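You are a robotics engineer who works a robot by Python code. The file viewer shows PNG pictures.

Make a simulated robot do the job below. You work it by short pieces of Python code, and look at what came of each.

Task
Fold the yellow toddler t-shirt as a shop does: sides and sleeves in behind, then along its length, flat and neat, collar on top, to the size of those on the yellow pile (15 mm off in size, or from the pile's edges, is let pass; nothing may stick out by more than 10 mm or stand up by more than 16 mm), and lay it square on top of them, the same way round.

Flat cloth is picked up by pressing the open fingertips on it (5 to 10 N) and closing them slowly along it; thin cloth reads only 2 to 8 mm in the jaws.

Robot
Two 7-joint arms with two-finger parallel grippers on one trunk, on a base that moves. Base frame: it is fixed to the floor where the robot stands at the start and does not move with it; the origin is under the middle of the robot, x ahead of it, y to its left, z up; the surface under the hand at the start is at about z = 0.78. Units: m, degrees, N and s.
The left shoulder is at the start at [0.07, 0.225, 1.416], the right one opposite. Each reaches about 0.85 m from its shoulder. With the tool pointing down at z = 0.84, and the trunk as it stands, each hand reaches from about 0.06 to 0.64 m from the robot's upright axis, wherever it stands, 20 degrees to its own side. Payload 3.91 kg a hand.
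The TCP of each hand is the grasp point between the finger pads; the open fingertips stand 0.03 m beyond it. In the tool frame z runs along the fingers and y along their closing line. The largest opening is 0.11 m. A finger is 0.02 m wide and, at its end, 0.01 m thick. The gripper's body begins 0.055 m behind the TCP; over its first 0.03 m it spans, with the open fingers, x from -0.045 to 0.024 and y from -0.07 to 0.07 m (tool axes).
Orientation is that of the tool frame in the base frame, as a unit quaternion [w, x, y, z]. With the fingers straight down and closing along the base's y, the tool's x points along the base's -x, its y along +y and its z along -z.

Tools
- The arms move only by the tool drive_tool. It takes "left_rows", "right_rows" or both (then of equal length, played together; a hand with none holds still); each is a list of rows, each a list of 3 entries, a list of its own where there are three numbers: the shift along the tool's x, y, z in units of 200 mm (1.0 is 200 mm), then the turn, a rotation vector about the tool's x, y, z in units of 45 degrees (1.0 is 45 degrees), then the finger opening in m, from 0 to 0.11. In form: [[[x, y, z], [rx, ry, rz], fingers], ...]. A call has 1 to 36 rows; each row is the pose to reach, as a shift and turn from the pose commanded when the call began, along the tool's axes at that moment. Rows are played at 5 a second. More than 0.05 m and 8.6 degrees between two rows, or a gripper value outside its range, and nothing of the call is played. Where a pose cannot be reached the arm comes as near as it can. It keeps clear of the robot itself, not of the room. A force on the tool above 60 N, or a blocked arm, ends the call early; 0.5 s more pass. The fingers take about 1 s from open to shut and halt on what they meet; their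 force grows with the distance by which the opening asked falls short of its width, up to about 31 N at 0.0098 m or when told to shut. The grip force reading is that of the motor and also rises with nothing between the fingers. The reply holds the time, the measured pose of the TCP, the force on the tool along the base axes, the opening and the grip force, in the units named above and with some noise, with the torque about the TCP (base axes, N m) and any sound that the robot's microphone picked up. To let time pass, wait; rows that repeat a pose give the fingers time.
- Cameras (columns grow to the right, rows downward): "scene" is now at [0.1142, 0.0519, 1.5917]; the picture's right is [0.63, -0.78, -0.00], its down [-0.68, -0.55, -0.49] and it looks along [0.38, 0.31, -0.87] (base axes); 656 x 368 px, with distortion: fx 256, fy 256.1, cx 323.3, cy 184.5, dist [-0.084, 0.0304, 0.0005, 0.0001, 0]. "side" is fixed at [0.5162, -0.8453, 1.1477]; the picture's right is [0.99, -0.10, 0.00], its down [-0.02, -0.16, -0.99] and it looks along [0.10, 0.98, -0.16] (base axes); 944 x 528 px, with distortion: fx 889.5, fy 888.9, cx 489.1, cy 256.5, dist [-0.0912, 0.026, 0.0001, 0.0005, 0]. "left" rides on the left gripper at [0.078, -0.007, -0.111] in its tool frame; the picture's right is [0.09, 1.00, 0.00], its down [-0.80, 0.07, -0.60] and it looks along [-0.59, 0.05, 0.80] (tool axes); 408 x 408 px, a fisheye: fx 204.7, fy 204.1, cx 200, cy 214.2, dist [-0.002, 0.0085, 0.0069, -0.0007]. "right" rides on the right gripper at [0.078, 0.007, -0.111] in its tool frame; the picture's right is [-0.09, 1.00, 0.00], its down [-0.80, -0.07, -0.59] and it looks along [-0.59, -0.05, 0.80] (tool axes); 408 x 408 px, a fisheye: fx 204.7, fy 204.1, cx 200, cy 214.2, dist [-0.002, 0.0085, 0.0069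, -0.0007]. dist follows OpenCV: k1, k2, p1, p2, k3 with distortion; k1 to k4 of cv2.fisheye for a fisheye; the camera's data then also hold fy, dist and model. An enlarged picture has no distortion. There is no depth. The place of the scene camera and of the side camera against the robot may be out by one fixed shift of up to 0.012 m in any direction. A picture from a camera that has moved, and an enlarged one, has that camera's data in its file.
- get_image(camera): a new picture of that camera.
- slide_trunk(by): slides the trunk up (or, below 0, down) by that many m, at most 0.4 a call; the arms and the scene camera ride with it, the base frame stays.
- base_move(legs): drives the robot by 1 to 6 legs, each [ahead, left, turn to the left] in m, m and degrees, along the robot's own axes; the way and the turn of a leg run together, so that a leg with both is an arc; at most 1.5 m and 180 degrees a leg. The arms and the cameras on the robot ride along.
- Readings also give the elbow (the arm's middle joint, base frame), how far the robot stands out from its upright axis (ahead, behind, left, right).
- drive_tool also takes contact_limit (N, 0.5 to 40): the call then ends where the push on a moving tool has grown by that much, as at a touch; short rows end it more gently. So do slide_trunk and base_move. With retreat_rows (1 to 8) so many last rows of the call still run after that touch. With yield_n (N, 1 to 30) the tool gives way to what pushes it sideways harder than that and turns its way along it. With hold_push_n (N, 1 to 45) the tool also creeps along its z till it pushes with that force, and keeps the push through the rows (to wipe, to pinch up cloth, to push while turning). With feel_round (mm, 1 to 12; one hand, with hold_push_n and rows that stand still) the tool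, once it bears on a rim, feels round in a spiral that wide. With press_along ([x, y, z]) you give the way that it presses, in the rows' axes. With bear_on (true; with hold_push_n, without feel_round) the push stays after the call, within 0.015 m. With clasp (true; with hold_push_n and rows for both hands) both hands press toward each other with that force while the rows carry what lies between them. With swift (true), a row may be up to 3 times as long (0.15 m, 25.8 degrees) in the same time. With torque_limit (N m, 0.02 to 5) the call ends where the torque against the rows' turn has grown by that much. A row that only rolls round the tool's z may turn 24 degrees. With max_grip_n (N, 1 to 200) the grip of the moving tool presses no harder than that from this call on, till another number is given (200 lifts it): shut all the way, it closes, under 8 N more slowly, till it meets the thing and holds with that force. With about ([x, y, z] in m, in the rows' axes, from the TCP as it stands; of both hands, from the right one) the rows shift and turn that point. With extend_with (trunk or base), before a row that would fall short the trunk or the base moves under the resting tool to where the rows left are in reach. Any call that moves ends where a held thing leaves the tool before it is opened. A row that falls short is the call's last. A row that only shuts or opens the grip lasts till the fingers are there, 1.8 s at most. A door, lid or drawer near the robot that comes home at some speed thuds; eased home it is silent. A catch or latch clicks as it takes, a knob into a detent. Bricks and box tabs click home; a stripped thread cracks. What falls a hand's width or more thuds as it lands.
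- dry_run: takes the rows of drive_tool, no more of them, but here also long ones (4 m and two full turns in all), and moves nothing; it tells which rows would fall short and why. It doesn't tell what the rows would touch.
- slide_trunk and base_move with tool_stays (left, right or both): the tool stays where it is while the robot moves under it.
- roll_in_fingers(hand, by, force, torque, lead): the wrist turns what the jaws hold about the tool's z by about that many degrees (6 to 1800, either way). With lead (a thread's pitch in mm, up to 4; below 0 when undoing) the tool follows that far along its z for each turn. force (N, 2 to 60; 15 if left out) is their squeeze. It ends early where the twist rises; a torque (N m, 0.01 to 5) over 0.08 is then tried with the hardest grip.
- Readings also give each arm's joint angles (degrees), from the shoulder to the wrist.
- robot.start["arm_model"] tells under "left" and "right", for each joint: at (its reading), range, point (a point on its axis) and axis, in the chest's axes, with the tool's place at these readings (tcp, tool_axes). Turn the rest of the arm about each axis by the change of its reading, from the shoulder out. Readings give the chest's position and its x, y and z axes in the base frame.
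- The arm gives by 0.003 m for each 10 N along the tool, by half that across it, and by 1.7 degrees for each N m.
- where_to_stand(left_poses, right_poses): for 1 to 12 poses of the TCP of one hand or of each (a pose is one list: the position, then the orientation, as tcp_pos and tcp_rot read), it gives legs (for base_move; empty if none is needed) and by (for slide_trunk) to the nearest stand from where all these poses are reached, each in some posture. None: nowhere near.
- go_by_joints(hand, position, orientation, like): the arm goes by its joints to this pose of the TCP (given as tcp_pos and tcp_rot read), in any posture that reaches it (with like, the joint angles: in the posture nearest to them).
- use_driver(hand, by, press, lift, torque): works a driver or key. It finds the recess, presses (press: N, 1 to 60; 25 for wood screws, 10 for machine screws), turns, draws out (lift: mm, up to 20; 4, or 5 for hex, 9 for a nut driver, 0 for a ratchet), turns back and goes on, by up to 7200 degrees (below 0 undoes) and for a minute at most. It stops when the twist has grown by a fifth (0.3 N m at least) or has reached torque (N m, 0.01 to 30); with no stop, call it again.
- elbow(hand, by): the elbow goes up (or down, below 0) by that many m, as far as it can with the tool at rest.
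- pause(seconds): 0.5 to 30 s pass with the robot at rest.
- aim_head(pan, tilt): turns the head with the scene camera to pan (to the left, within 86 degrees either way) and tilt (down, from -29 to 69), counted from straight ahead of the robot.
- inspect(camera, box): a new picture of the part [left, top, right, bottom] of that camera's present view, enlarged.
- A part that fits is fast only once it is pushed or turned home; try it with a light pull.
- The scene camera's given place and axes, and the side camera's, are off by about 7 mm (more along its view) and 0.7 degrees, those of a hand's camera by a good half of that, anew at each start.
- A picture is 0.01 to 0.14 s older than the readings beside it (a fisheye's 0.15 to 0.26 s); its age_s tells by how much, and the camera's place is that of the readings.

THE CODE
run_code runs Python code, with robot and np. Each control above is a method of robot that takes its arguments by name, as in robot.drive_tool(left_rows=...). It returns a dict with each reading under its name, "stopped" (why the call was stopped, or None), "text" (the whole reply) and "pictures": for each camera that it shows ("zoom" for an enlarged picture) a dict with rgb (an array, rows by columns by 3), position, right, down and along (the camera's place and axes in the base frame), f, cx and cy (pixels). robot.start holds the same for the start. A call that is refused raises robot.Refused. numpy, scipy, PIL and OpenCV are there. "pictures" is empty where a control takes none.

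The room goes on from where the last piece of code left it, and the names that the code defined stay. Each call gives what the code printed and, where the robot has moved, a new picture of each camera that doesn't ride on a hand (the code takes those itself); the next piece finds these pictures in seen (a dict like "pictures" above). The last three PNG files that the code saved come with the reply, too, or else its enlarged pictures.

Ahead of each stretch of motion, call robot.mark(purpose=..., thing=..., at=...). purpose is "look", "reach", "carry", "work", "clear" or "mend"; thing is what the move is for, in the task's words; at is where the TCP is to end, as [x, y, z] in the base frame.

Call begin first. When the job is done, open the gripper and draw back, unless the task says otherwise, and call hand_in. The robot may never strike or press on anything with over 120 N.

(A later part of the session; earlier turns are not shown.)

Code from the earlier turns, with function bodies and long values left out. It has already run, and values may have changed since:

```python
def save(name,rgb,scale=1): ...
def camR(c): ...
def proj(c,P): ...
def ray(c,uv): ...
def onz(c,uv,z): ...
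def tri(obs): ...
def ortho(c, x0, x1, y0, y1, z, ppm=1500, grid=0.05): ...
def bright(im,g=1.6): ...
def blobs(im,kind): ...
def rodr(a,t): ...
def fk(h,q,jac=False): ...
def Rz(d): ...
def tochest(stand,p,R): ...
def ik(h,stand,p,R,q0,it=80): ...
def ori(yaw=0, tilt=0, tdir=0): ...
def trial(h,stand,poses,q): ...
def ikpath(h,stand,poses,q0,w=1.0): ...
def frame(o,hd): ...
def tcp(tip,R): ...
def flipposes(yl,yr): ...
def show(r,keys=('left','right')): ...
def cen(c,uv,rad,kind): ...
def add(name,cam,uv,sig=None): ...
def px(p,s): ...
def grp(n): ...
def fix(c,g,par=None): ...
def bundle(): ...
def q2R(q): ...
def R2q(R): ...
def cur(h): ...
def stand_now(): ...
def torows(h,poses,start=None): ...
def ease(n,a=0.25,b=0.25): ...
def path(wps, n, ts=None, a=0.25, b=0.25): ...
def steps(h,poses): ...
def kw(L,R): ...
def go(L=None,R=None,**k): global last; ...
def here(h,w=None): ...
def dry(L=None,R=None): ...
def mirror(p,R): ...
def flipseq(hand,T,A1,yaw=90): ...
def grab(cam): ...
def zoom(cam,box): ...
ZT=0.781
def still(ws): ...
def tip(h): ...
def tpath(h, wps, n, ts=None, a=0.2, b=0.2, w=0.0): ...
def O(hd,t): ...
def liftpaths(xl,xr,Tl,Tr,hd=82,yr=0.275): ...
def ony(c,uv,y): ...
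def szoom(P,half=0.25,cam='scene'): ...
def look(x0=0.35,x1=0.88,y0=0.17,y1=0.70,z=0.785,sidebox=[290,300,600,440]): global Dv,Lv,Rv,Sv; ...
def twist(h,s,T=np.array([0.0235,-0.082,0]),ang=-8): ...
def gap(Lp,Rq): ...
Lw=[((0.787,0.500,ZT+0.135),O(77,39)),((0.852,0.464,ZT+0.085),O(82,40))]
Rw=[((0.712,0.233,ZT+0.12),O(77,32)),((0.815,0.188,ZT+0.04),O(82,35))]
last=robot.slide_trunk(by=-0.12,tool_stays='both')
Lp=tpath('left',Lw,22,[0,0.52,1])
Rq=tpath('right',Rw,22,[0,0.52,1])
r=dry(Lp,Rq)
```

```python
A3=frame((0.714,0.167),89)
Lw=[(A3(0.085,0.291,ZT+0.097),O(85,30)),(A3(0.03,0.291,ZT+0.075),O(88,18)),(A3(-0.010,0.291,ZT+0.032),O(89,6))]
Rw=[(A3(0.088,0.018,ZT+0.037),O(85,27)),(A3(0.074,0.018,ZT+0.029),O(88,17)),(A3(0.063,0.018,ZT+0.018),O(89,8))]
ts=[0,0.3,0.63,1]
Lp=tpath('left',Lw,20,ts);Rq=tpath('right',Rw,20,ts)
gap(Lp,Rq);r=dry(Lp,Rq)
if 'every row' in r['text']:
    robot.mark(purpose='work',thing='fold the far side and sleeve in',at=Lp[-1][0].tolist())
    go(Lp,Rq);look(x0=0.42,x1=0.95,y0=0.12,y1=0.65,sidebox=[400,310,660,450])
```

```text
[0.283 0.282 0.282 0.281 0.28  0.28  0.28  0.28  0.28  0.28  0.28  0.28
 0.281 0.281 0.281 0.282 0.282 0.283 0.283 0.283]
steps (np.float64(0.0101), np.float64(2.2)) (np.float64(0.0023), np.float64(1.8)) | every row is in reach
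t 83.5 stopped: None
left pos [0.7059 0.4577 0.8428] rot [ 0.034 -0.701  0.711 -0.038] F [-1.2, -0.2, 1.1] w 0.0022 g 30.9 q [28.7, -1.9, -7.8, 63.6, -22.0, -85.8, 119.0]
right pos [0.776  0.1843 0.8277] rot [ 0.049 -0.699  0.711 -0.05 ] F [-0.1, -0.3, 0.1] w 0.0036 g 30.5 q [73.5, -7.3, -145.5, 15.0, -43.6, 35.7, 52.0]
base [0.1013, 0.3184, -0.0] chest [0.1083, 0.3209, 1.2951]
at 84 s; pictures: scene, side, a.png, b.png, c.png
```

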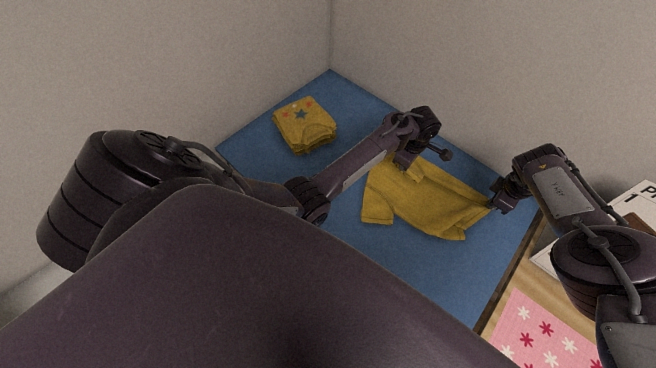

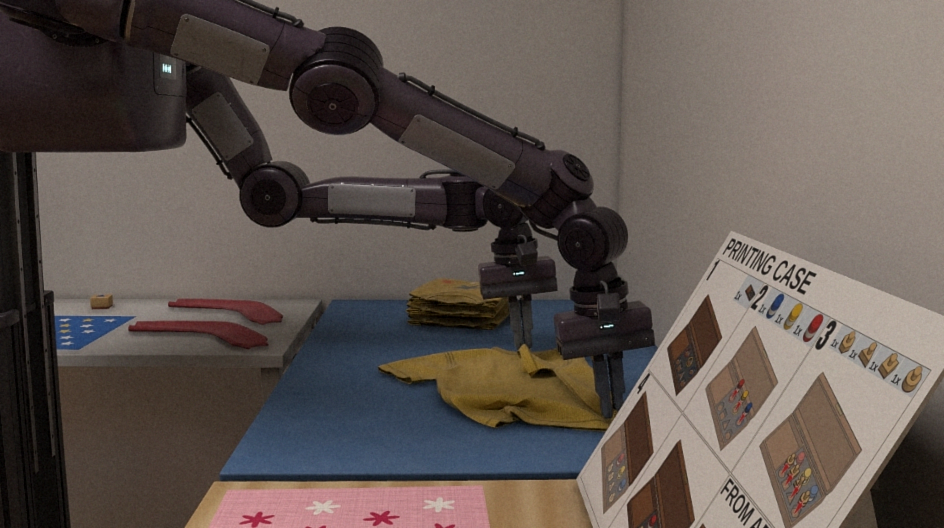

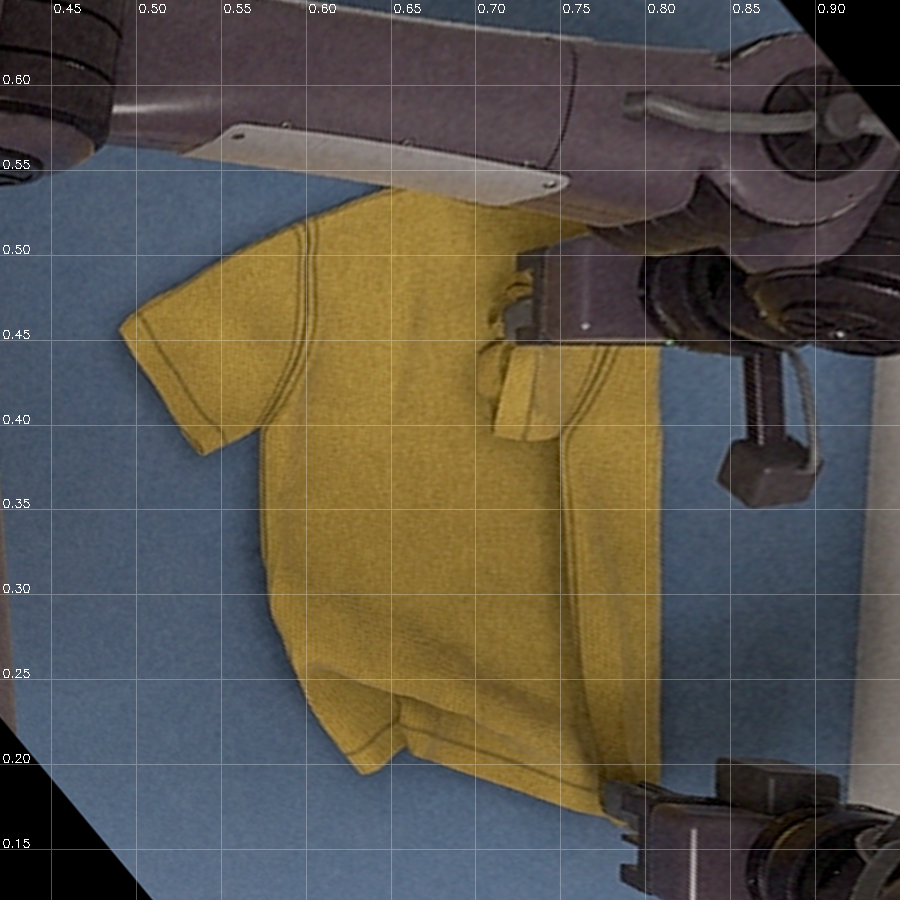

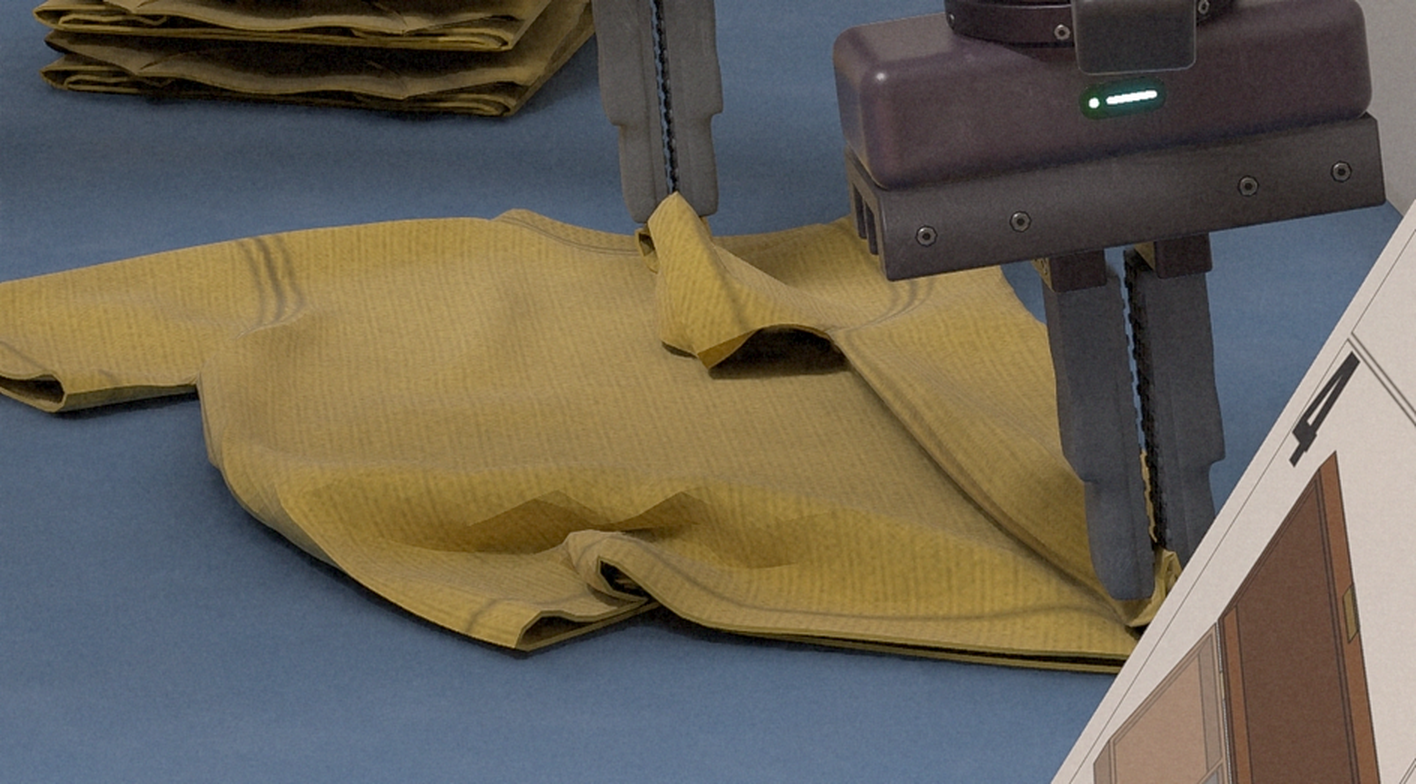

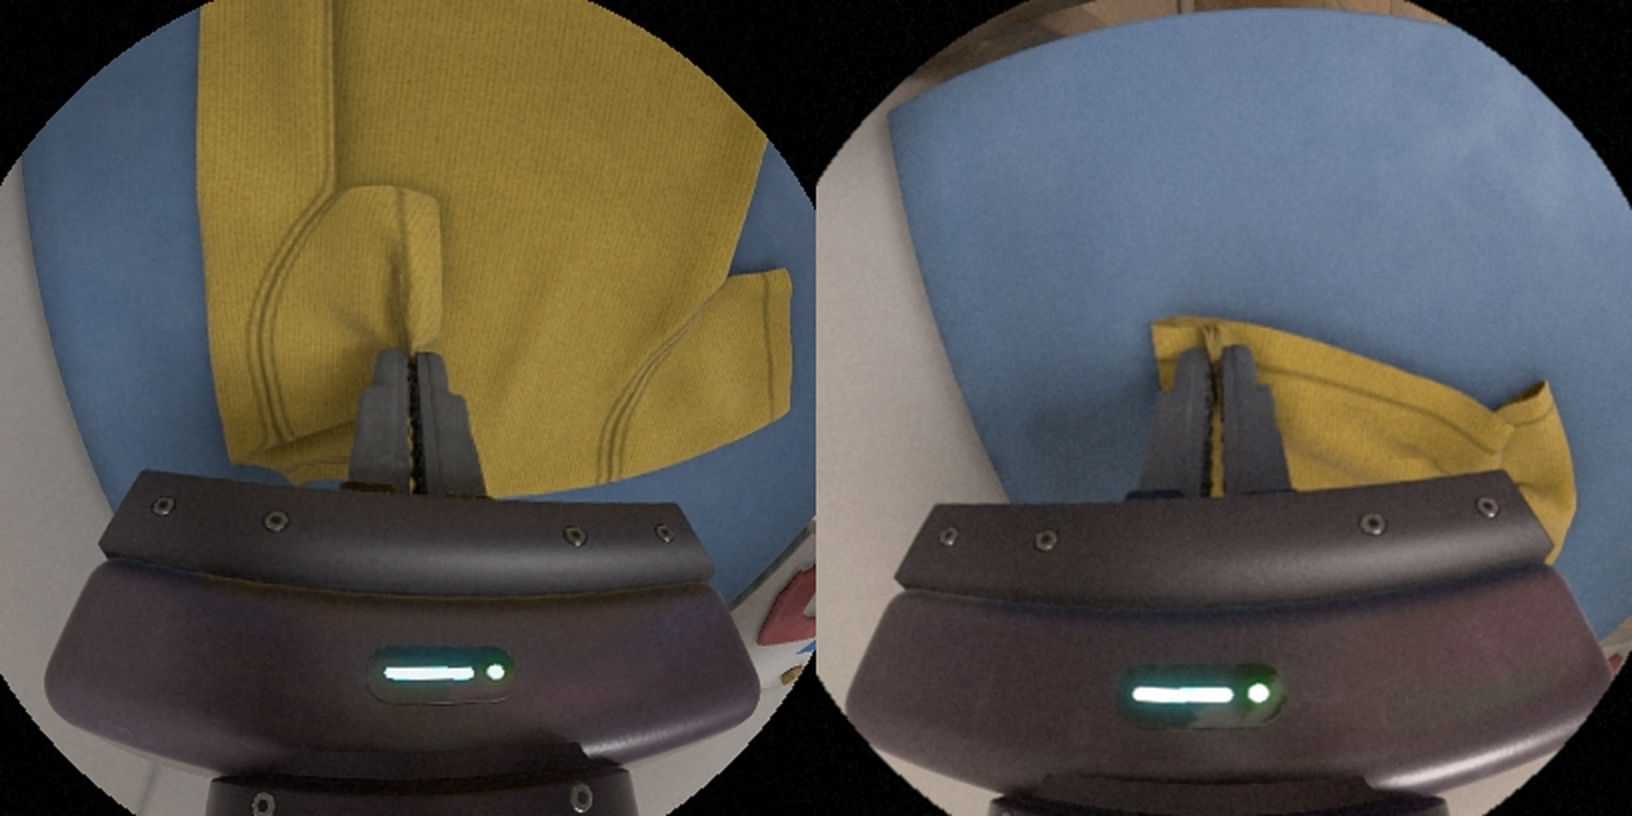

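```python
def uv(A_o,hd,P):
    ev=np.array([np.cos(np.radians(hd)),np.sin(np.radians(hd))]);eu=np.array([ev[1],-ev[0]]);d=np.array(P)[:2]-np.array(A_o);return np.round([d@eu,d@ev],4)
for nm,c,p,z in [('fold hem',Rv,(1152-816,324),0.790),('hem corner near',Rv,(1546-816,380),0.785),('fold mid',Lv,(198,20),0.788),('fold pit',Lv,(198,200),0.788),('fold top',Lv,(230,463),0.788),('far pit',Lv,(332,193),0.793),('near pit',Lv,(727,277),0.787),('near shoulder',Lv,(610,483),0.786),('near tip',Lv,(789,408),0.785),('far neck',Lv,(290,485),0.785)]:
    P=onz(c,px(p,2),z)[0];print(nm,P.round(4),uv((0.714,0.167),89,P))
```

```text
fold hem [0.8035 0.1684 0.79  ] [0.0895 0.003 ]
hem corner near [0.6353 0.194  0.785 ] [-0.0792  0.0256]
fold mid [0.8067 0.3142 0.788 ] [0.0901 0.1488]
fold pit [0.8062 0.3952 0.788 ] [0.0882 0.2298]
fold top [0.8095 0.5427 0.788 ] [0.0889 0.3773]
far pit [0.7445 0.3939 0.793 ] [0.0265 0.2274]
near pit [0.5714 0.3971 0.787 ] [-0.1466  0.2276]
near shoulder [0.5889 0.5237 0.786 ] [-0.1313  0.3545]
near tip [0.4833 0.4546 0.785 ] [-0.2357  0.2835]
far neck [0.7733 0.5559 0.785 ] [0.0525 0.3899]
at 84 s; pictures: none, as the robot has not moved
```

```python
Lp=tpath('left',[(A3(-0.017,0.291,ZT+0.024),O(89,3)),(A3(-0.020,0.291,ZT+0.009),O(89,0))],7)
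Rq=tpath('right',[(A3(0.056,0.018,ZT+0.014),O(89,6)),(A3(0.054,0.018,ZT+0.0075),O(89,4))],7)
for w in (0.008,0.014,0.020,0.026,0.032,0.038,0.044):
    Rl=O(89,0);Lp.append((tcp(A3(-0.020-(w-0.002)/2,0.291,ZT+0.009),Rl),Rl,w))
    Rr=O(89,4*(1-w/0.044));Rq.append((tcp(A3(0.054-(w-0.004)/2,0.018,ZT+0.0075),Rr),Rr,w))
Lp+=[Lp[-1]]*2;Rq+=[Rq[-1]]*2
r=dry(Lp,Rq)
if 'every row' in r['text']:
    robot.mark(purpose='work',thing='fold the far side and sleeve in',at=Lp[-1][0].tolist())
    go(Lp,Rq);look(x0=0.42,x1=0.95,y0=0.12,y1=0.65,sidebox=[400,310,660,450])
```

```text
steps (np.float64(0.0053), np.float64(1.0)) (np.float64(0.0037), np.float64(0.7)) | right hand would fall short: row 6, 7, 8, 9, 10, 11, 12, 13, 14, 15, 16 (row 6: joint 3 at its end (1 is at the shoulder); short by 0.005 m and 1.0 degrees; another posture of the arm reaches the last pose; with extend_with the robot looks for a place from which the rows are in reach)
at 84 s; pictures: scene, side
```

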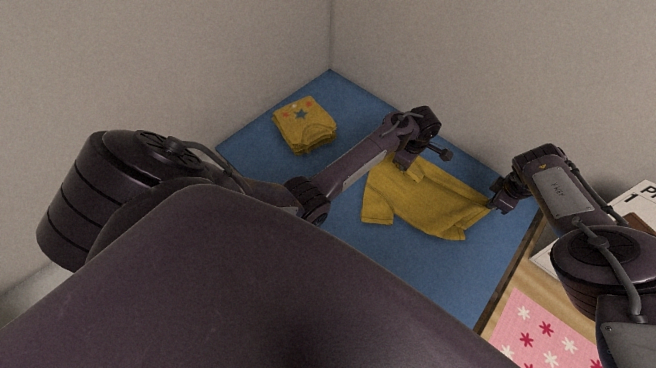

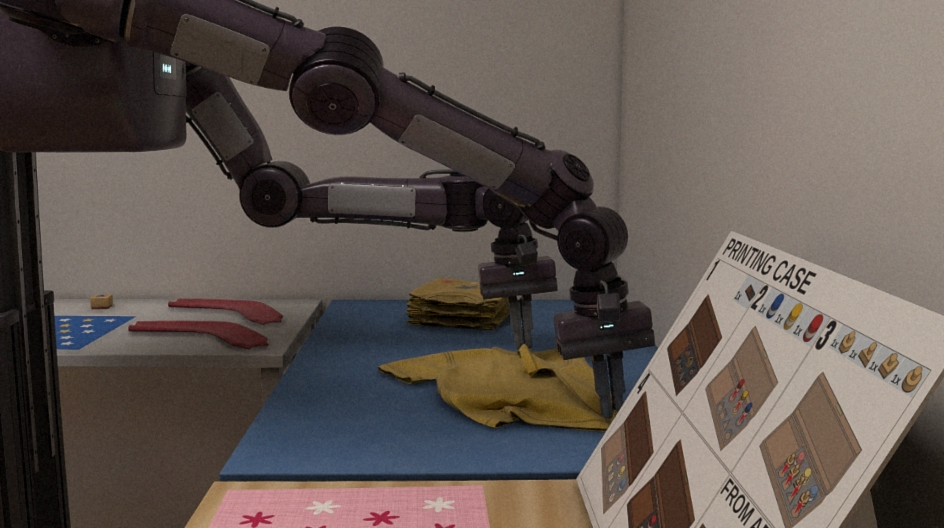

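```python
Lp=tpath('left',[(A3(-0.017,0.291,ZT+0.024),O(89,3)),(A3(-0.020,0.291,ZT+0.009),O(89,0))],7)
Rq=tpath('right',[(A3(0.056,0.018,ZT+0.014),O(89,8.5)),(A3(0.054,0.018,ZT+0.008),O(89,9))],7)
for w in (0.008,0.014,0.020,0.026,0.032,0.038,0.044):
    Rl=O(89,0);Lp.append((tcp(A3(-0.020-(w-0.002)/2,0.291,ZT+0.009),Rl),Rl,w))
    Rr=O(89,9-3*w/0.044);Rq.append((tcp(A3(0.054-(w-0.004)/2,0.018,ZT+0.008+0.03*w),Rr),Rr,w))
Lp+=[Lp[-1]]*2;Rq+=[Rq[-1]]*2
r=dry(Lp,Rq)
if 'every row' in r['text']:
    robot.mark(purpose='work',thing='fold the far side and sleeve in',at=Lp[-1][0].tolist())
    go(Lp,Rq);look(x0=0.42,x1=0.95,y0=0.12,y1=0.65,sidebox=[400,310,660,450])
```

```text
steps (np.float64(0.0053), np.float64(1.0)) (np.float64(0.0033), np.float64(0.5)) | every row is in reach
t 88.0 stopped: None
left pos [0.6778 0.4585 0.8206] rot [ 0.001 -0.701  0.713  0.001] F [-1.3, -0.7, 1.2] w 0.0444 g 0.1 q [26.8, -2.8, -6.5, 62.5, -21.8, -89.0, 117.7]
right pos [0.7421 0.1839 0.8216] rot [ 0.036 -0.7    0.712 -0.038] F [-0.7, -1.0, 0.6] w 0.0442 g 0.1 q [77.8, 1.8, -128.6, 32.8, -51.3, 19.2, 45.5]
base [0.1013, 0.3184, -0.0] chest [0.1081, 0.3204, 1.2957]
at 88 s; pictures: scene, side, a.png, b.png, c.png
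```

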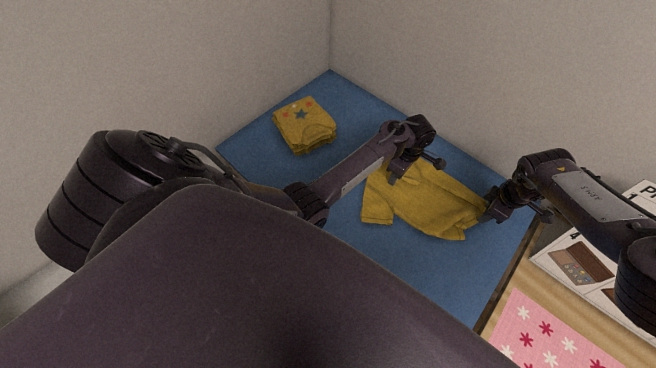

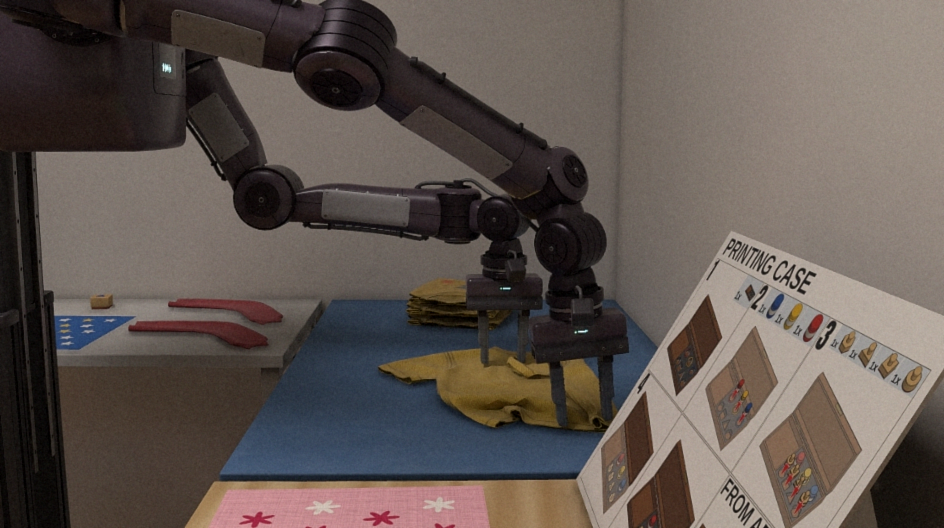

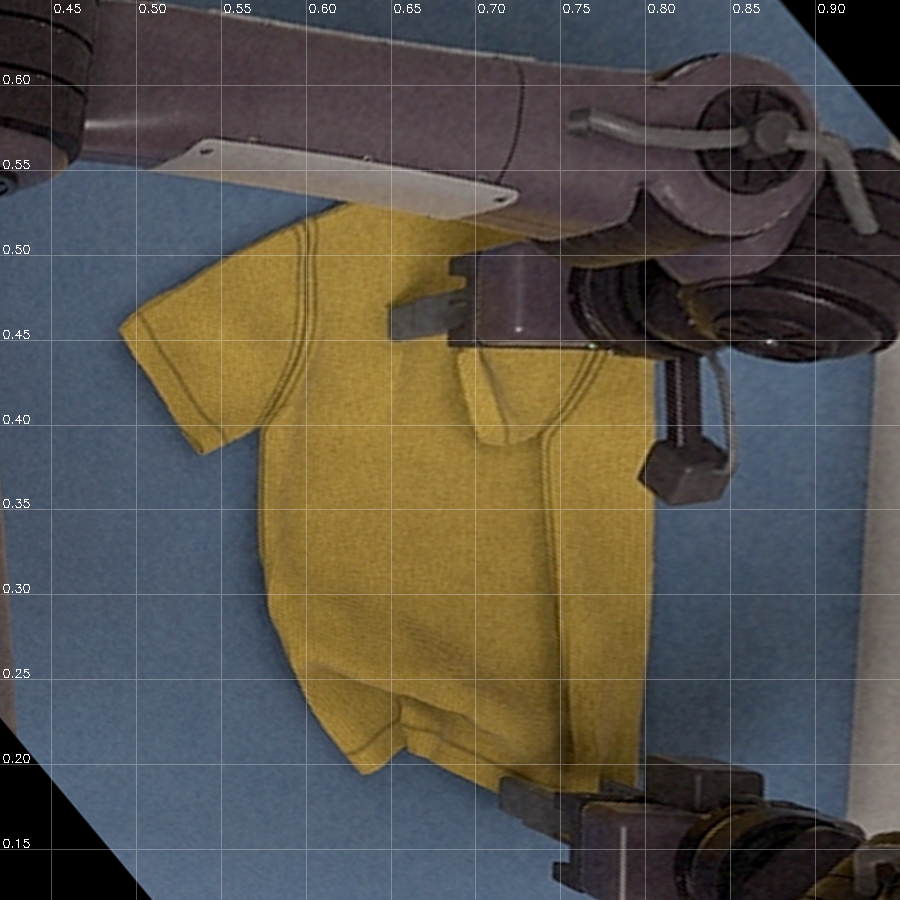

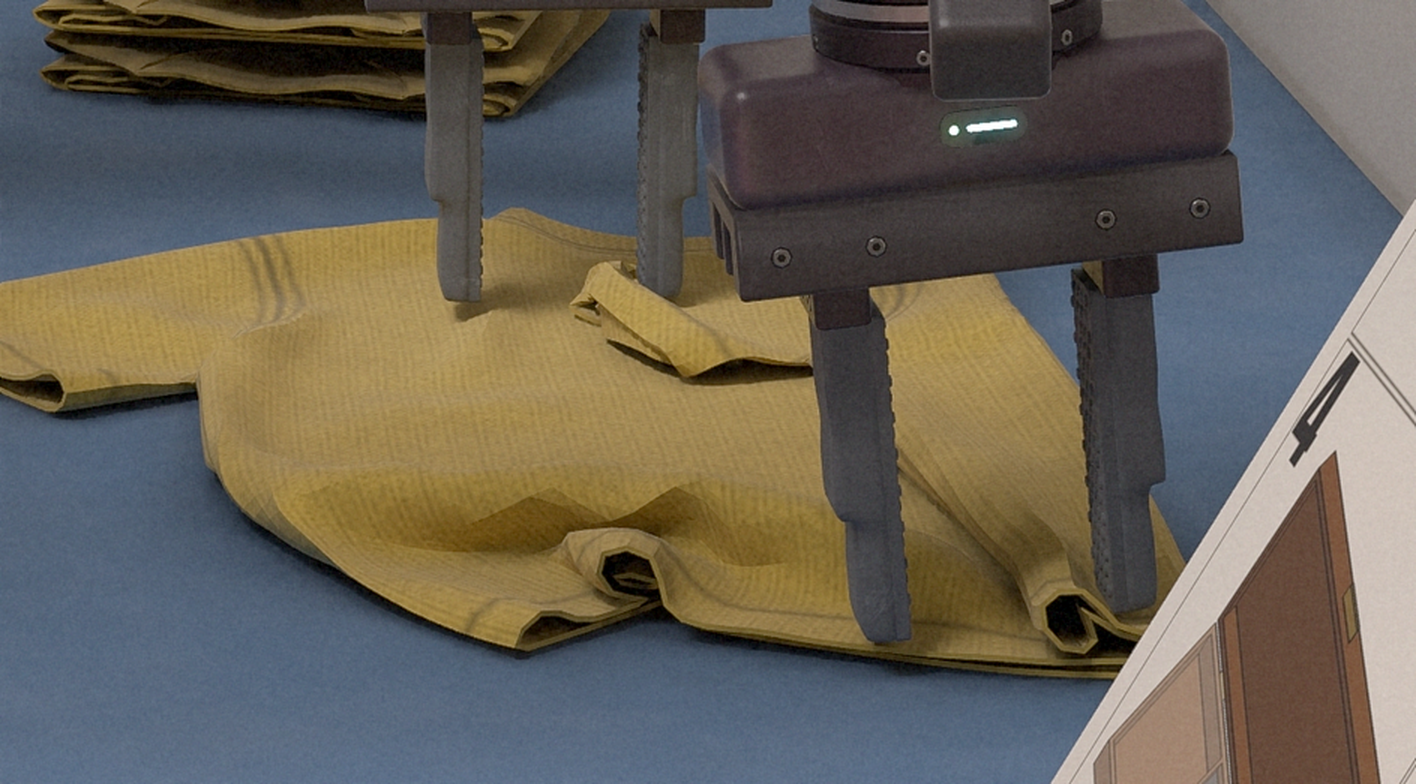

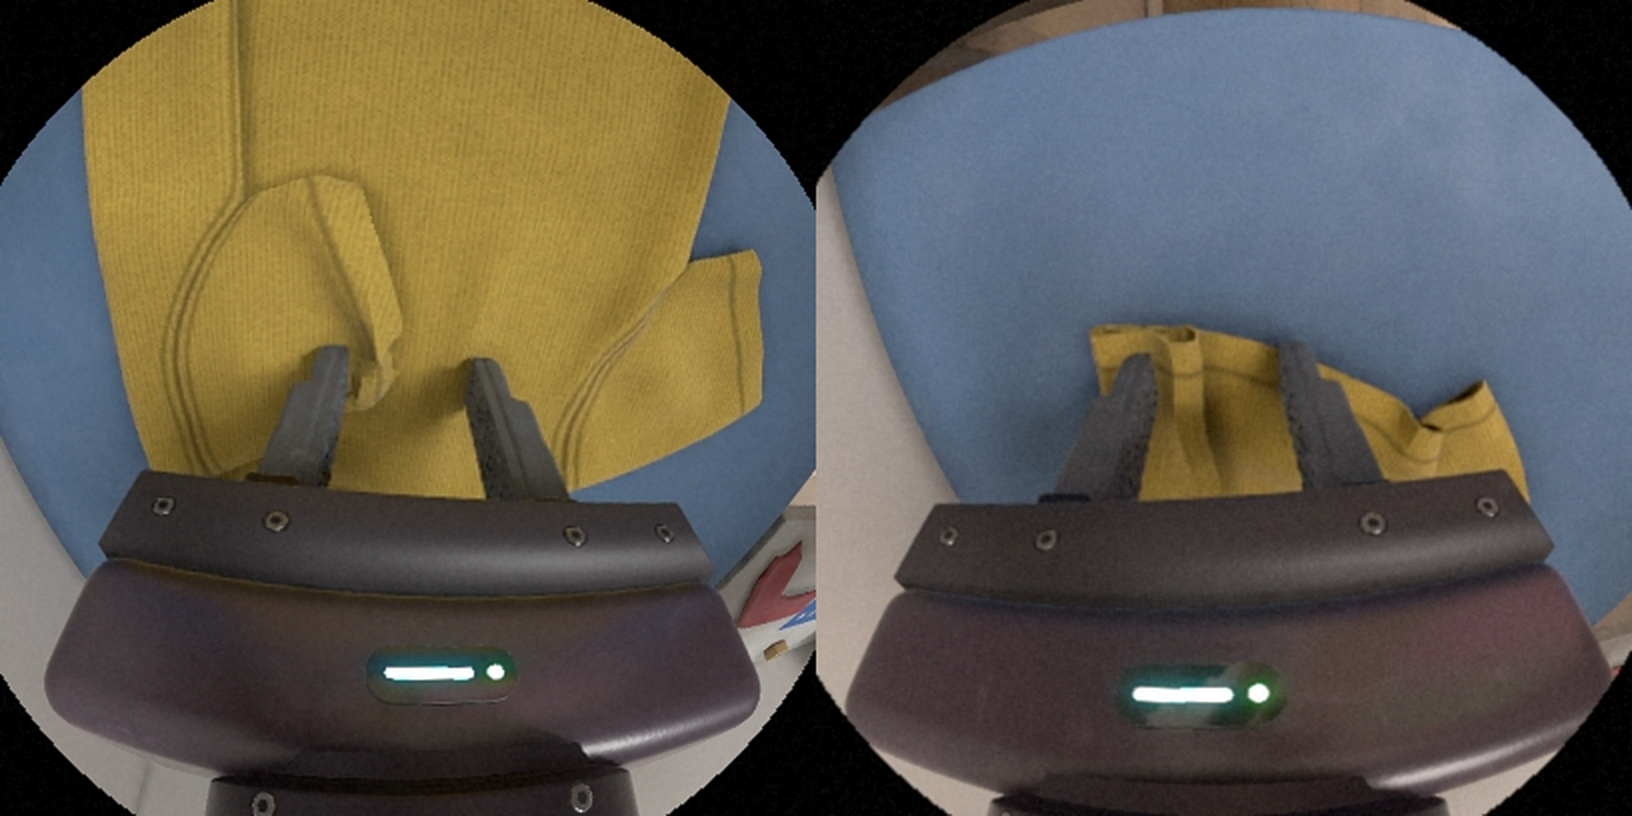

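```python
def wpath(h,wps,n,ts=None,a=0.2,b=0.25):
    ps=path([(tip(h),cur(h)[1],last[h+'_width'])]+[(np.array(t,float),R,w) for t,R,w in wps],n,ts,a,b)
    return [(tcp(t,R),R,ww) for t,R,ww in ps]
tl,tr=tip('left'),tip('right')
Lw=[(tl+[-0.004,0,0.03],O(89,0),0.044),((0.60,0.455,ZT+0.065),O(89,0),0.04),((0.522,0.451,ZT+0.04),O(89,0),0.036)]
Rw=[(tr+[-0.004,0,0.03],O(89,5),0.044),((0.68,0.195,ZT+0.06),O(106,0),0.02),((0.630,0.207,ZT+0.04),O(122,0),0.0)]
Lp=wpath('left',Lw,16,[0,0.2,0.6,1]);Rq=wpath('right',Rw,16,[0,0.2,0.6,1])
r=dry(Lp,Rq)
A4=frame((0.545,0.20),75)
def P_(t,R,w=0.0): return (tcp(np.array(t,float),R),R,w)
dry(Lp+[P_((0.52,0.451,ZT),O(89,0)),P_((0.52,0.451,ZT),O(89,0)),P_(A4(-0.185,0.29,ZT+0.02),O(75,0)),P_(A4(-0.09,0.29,ZT+0.11),O(75,0)),P_(A4(0.015,0.29,ZT+0.03),O(75,-15))],
    Rq+[P_((0.63,0.207,ZT),O(122,0)),P_((0.57,0.18,ZT),O(89,0)),P_(A4(-0.11,0.018,ZT+0.02),O(75,0)),P_(A4(-0.085,0.018,ZT+0.035),O(75,0)),P_(A4(-0.055,0.018,ZT+0.02),O(75,-20))])
```

```text
steps (np.float64(0.0178), np.float64(0.1)) (np.float64(0.0143), np.float64(3.3)) | every row is in reach
steps (np.float64(0.1389), np.float64(15.0)) (np.float64(0.1441), np.float64(33.0)) | every row is in reach
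at 88 s; pictures: scene, side
```

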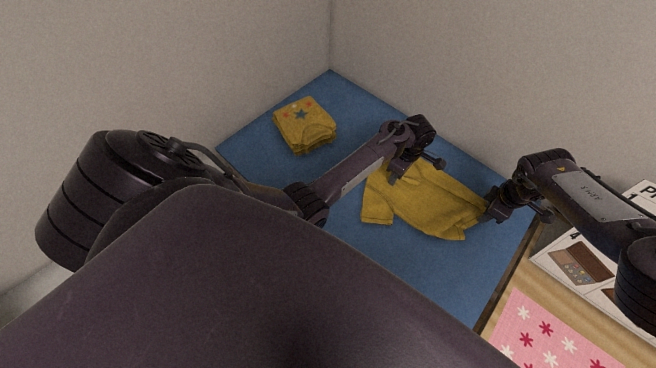

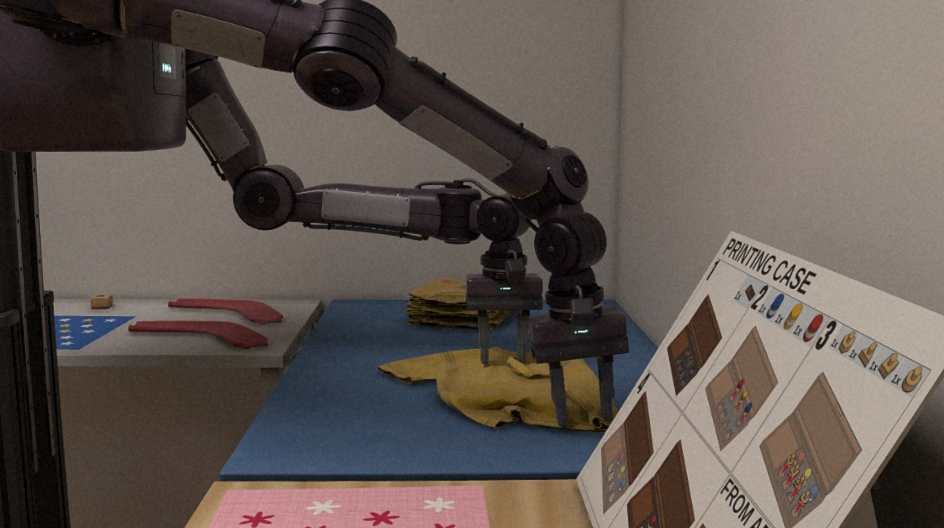

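```python
robot.mark(purpose='reach',thing='near sleeve and hem corner',at=Lp[-1][0].tolist())
go(Lp,Rq);look(x0=0.42,x1=0.95,y0=0.12,y1=0.65,sidebox=[360,310,640,450])
save('c.png',bright(np.hstack([ortho(Lv,0.45,0.65,0.34,0.54,0.785,ppm=3500,grid=0.02),ortho(Rv,0.54,0.74,0.14,0.34,0.785,ppm=3500,grid=0.02)]),1.2))
```

```text
t 92.2 stopped: None
left pos [0.5212 0.4514 0.8501] rot [ 0.001 -0.7    0.714 -0.001] F [-1.3, 0.5, 3.0] w 0.0355 g 0.1 q [-3.6, -5.0, -5.9, 103.3, -29.0, -101.1, 122.9]
right pos [0.63   0.2071 0.8512] rot [ 0.     0.874 -0.486 -0.001] F [-0.2, 0.5, 1.1] w 0.0 g 24.3 q [89.4, 15.2, -127.1, 73.7, -53.6, 9.2, 29.9]
base [0.1013, 0.3184, -0.0] chest [0.1067, 0.3203, 1.2955]
at 92 s; pictures: scene, side, a.png, b.png, c.png
```

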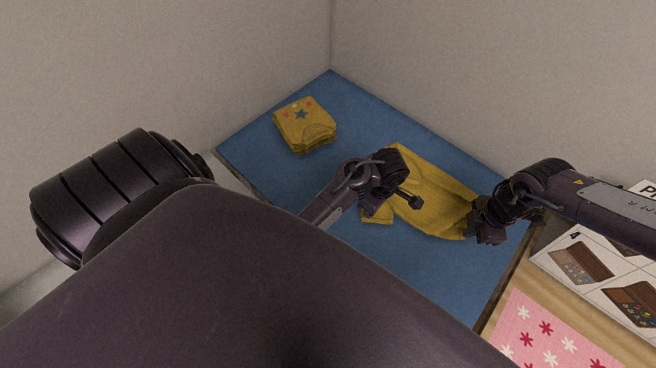

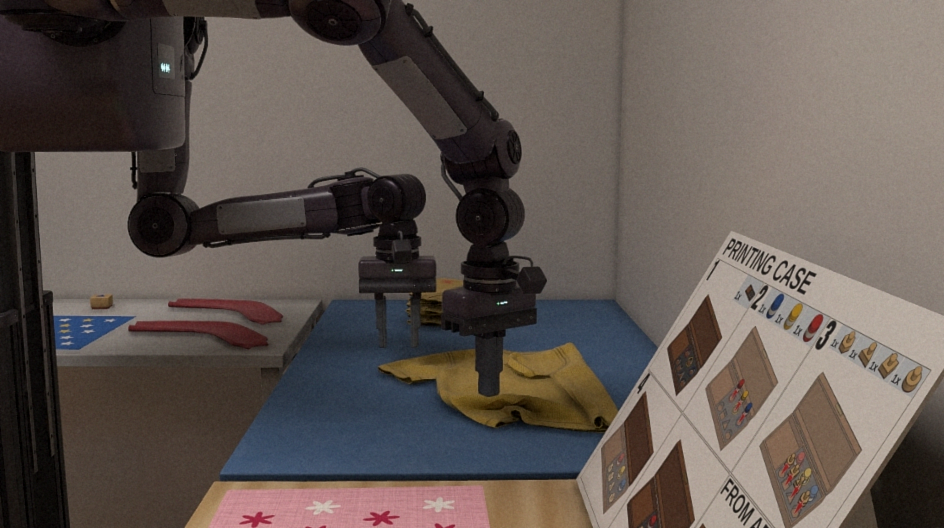

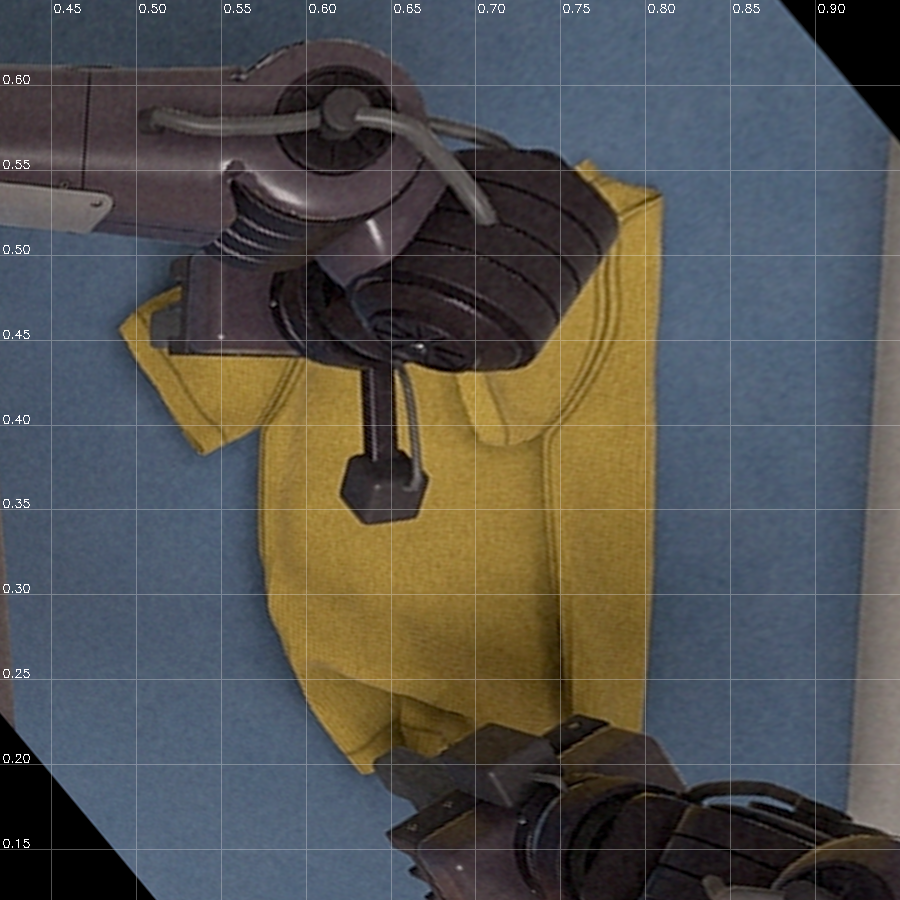

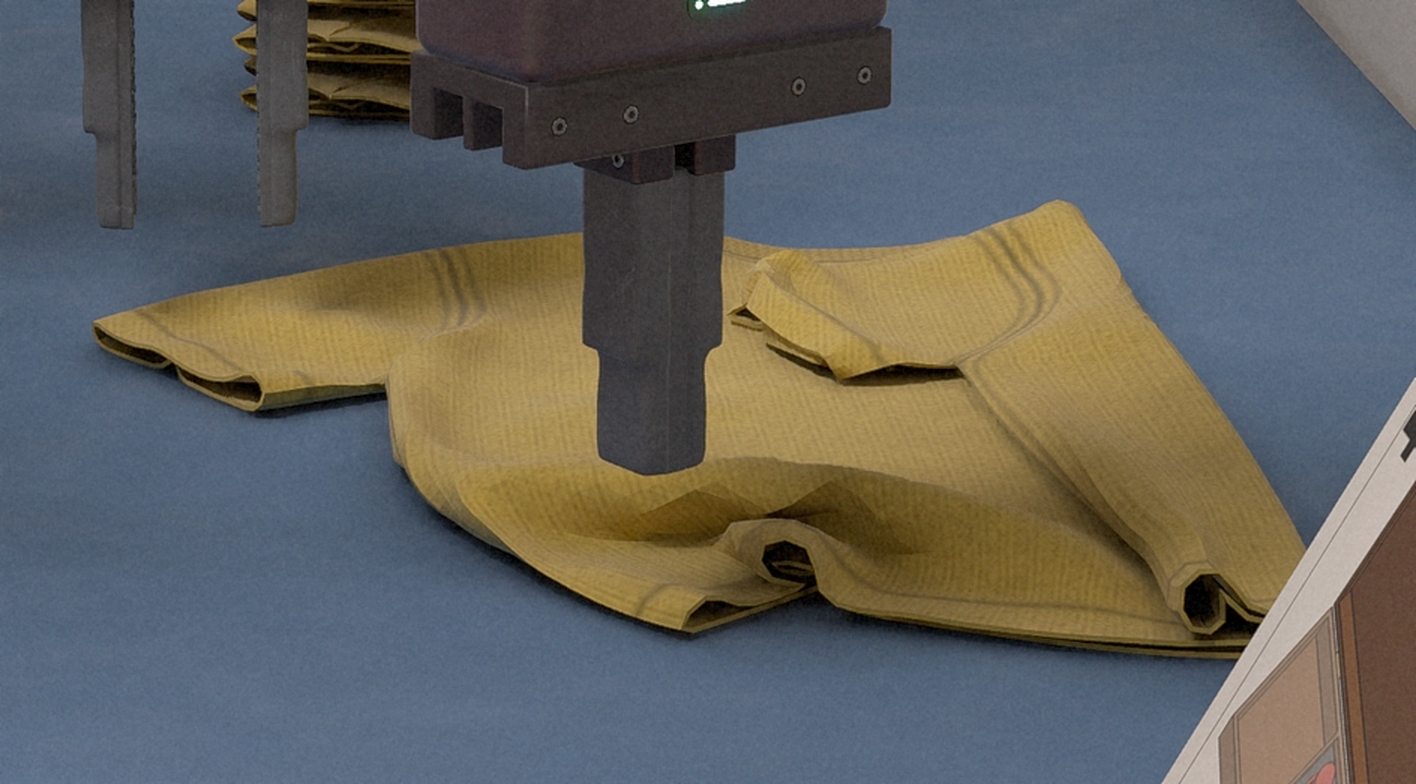

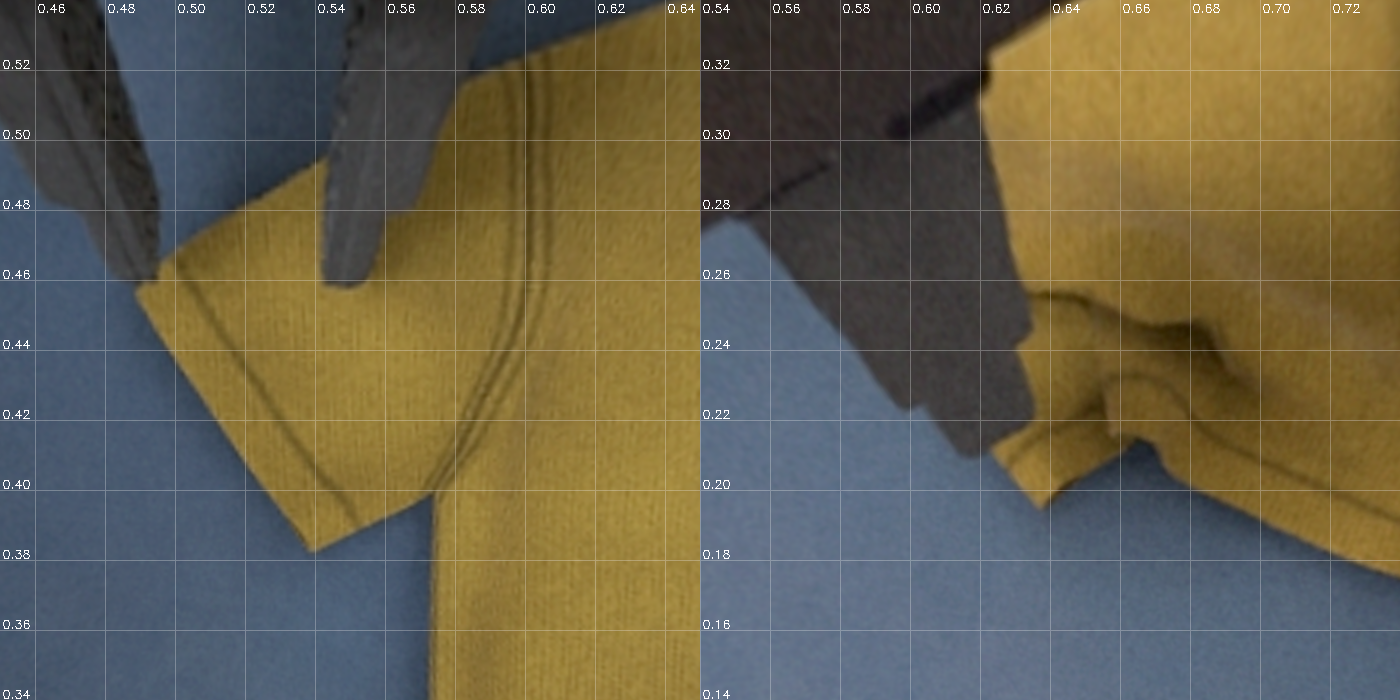

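```python
Rq=wpath('right',[((0.634,0.210,ZT+0.008),O(122,0),0.0)],5)
robot.mark(purpose='mend',thing='smooth out the pleated hem corner',at=[0.570,0.180,0.813])
go(None,Rq)
p0,R0=cur('right')
z=p0[2]
ps=[(p0,R0,0.0)]*3+path([(p0,R0,0.0),(np.array([0.602,0.190,z]),O(105,0),0.0),(np.array([0.569,0.180,z]),O(89,0),0.0)],12)
last=robot.drive_tool(right_rows=torows('right',ps),hold_push_n=4);show(last)
look(x0=0.42,x1=0.95,y0=0.12,y1=0.65,sidebox=[360,310,640,450])
save('c.png',bright(np.hstack([ortho(Lv,0.45,0.65,0.34,0.54,0.785,ppm=3500,grid=0.02),ortho(Rv,0.52,0.72,0.12,0.32,0.785,ppm=3500,grid=0.02)]),1.2))
```

```text
t 93.7 stopped: None
left pos [0.5212 0.4514 0.8502] rot [ 0.001 -0.7    0.714 -0.001] F [-1.3, 0.5, 3.1] w 0.0355 g 0.0 q [-3.6, -5.0, -5.9, 103.3, -29.0, -101.1, 122.9]
right pos [0.6342 0.2098 0.819 ] rot [-0.004  0.876 -0.483  0.   ] F [-0.3, -2.0, 1.0] w 0.0 g 24.5 q [85.0, 12.8, -128.1, 67.8, -50.9, 8.9, 27.8]
base [0.1013, 0.3184, -0.0] chest [0.1067, 0.3204, 1.2955]
t 97.0 stopped: None
left pos [0.5213 0.4513 0.8501] rot [ 0.001 -0.7    0.714 -0.001] F [-1.3, 0.4, 3.2] w 0.0355 g 0.0 q [-3.6, -5.0, -5.9, 103.2, -29.0, -101.1, 122.9]
right pos [0.5704 0.1805 0.8103] rot [ 0.001 -0.7    0.714 -0.002] F [4.7, 0.4, 4.8] w 0.0 g 24.1 q [80.6, 25.9, -120.0, 83.8, -55.1, -5.5, 59.8]
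base [0.1013, 0.3184, -0.0] chest [0.1067, 0.3202, 1.2955]
at 97 s; pictures: scene, side, a.png, b.png, c.png
```

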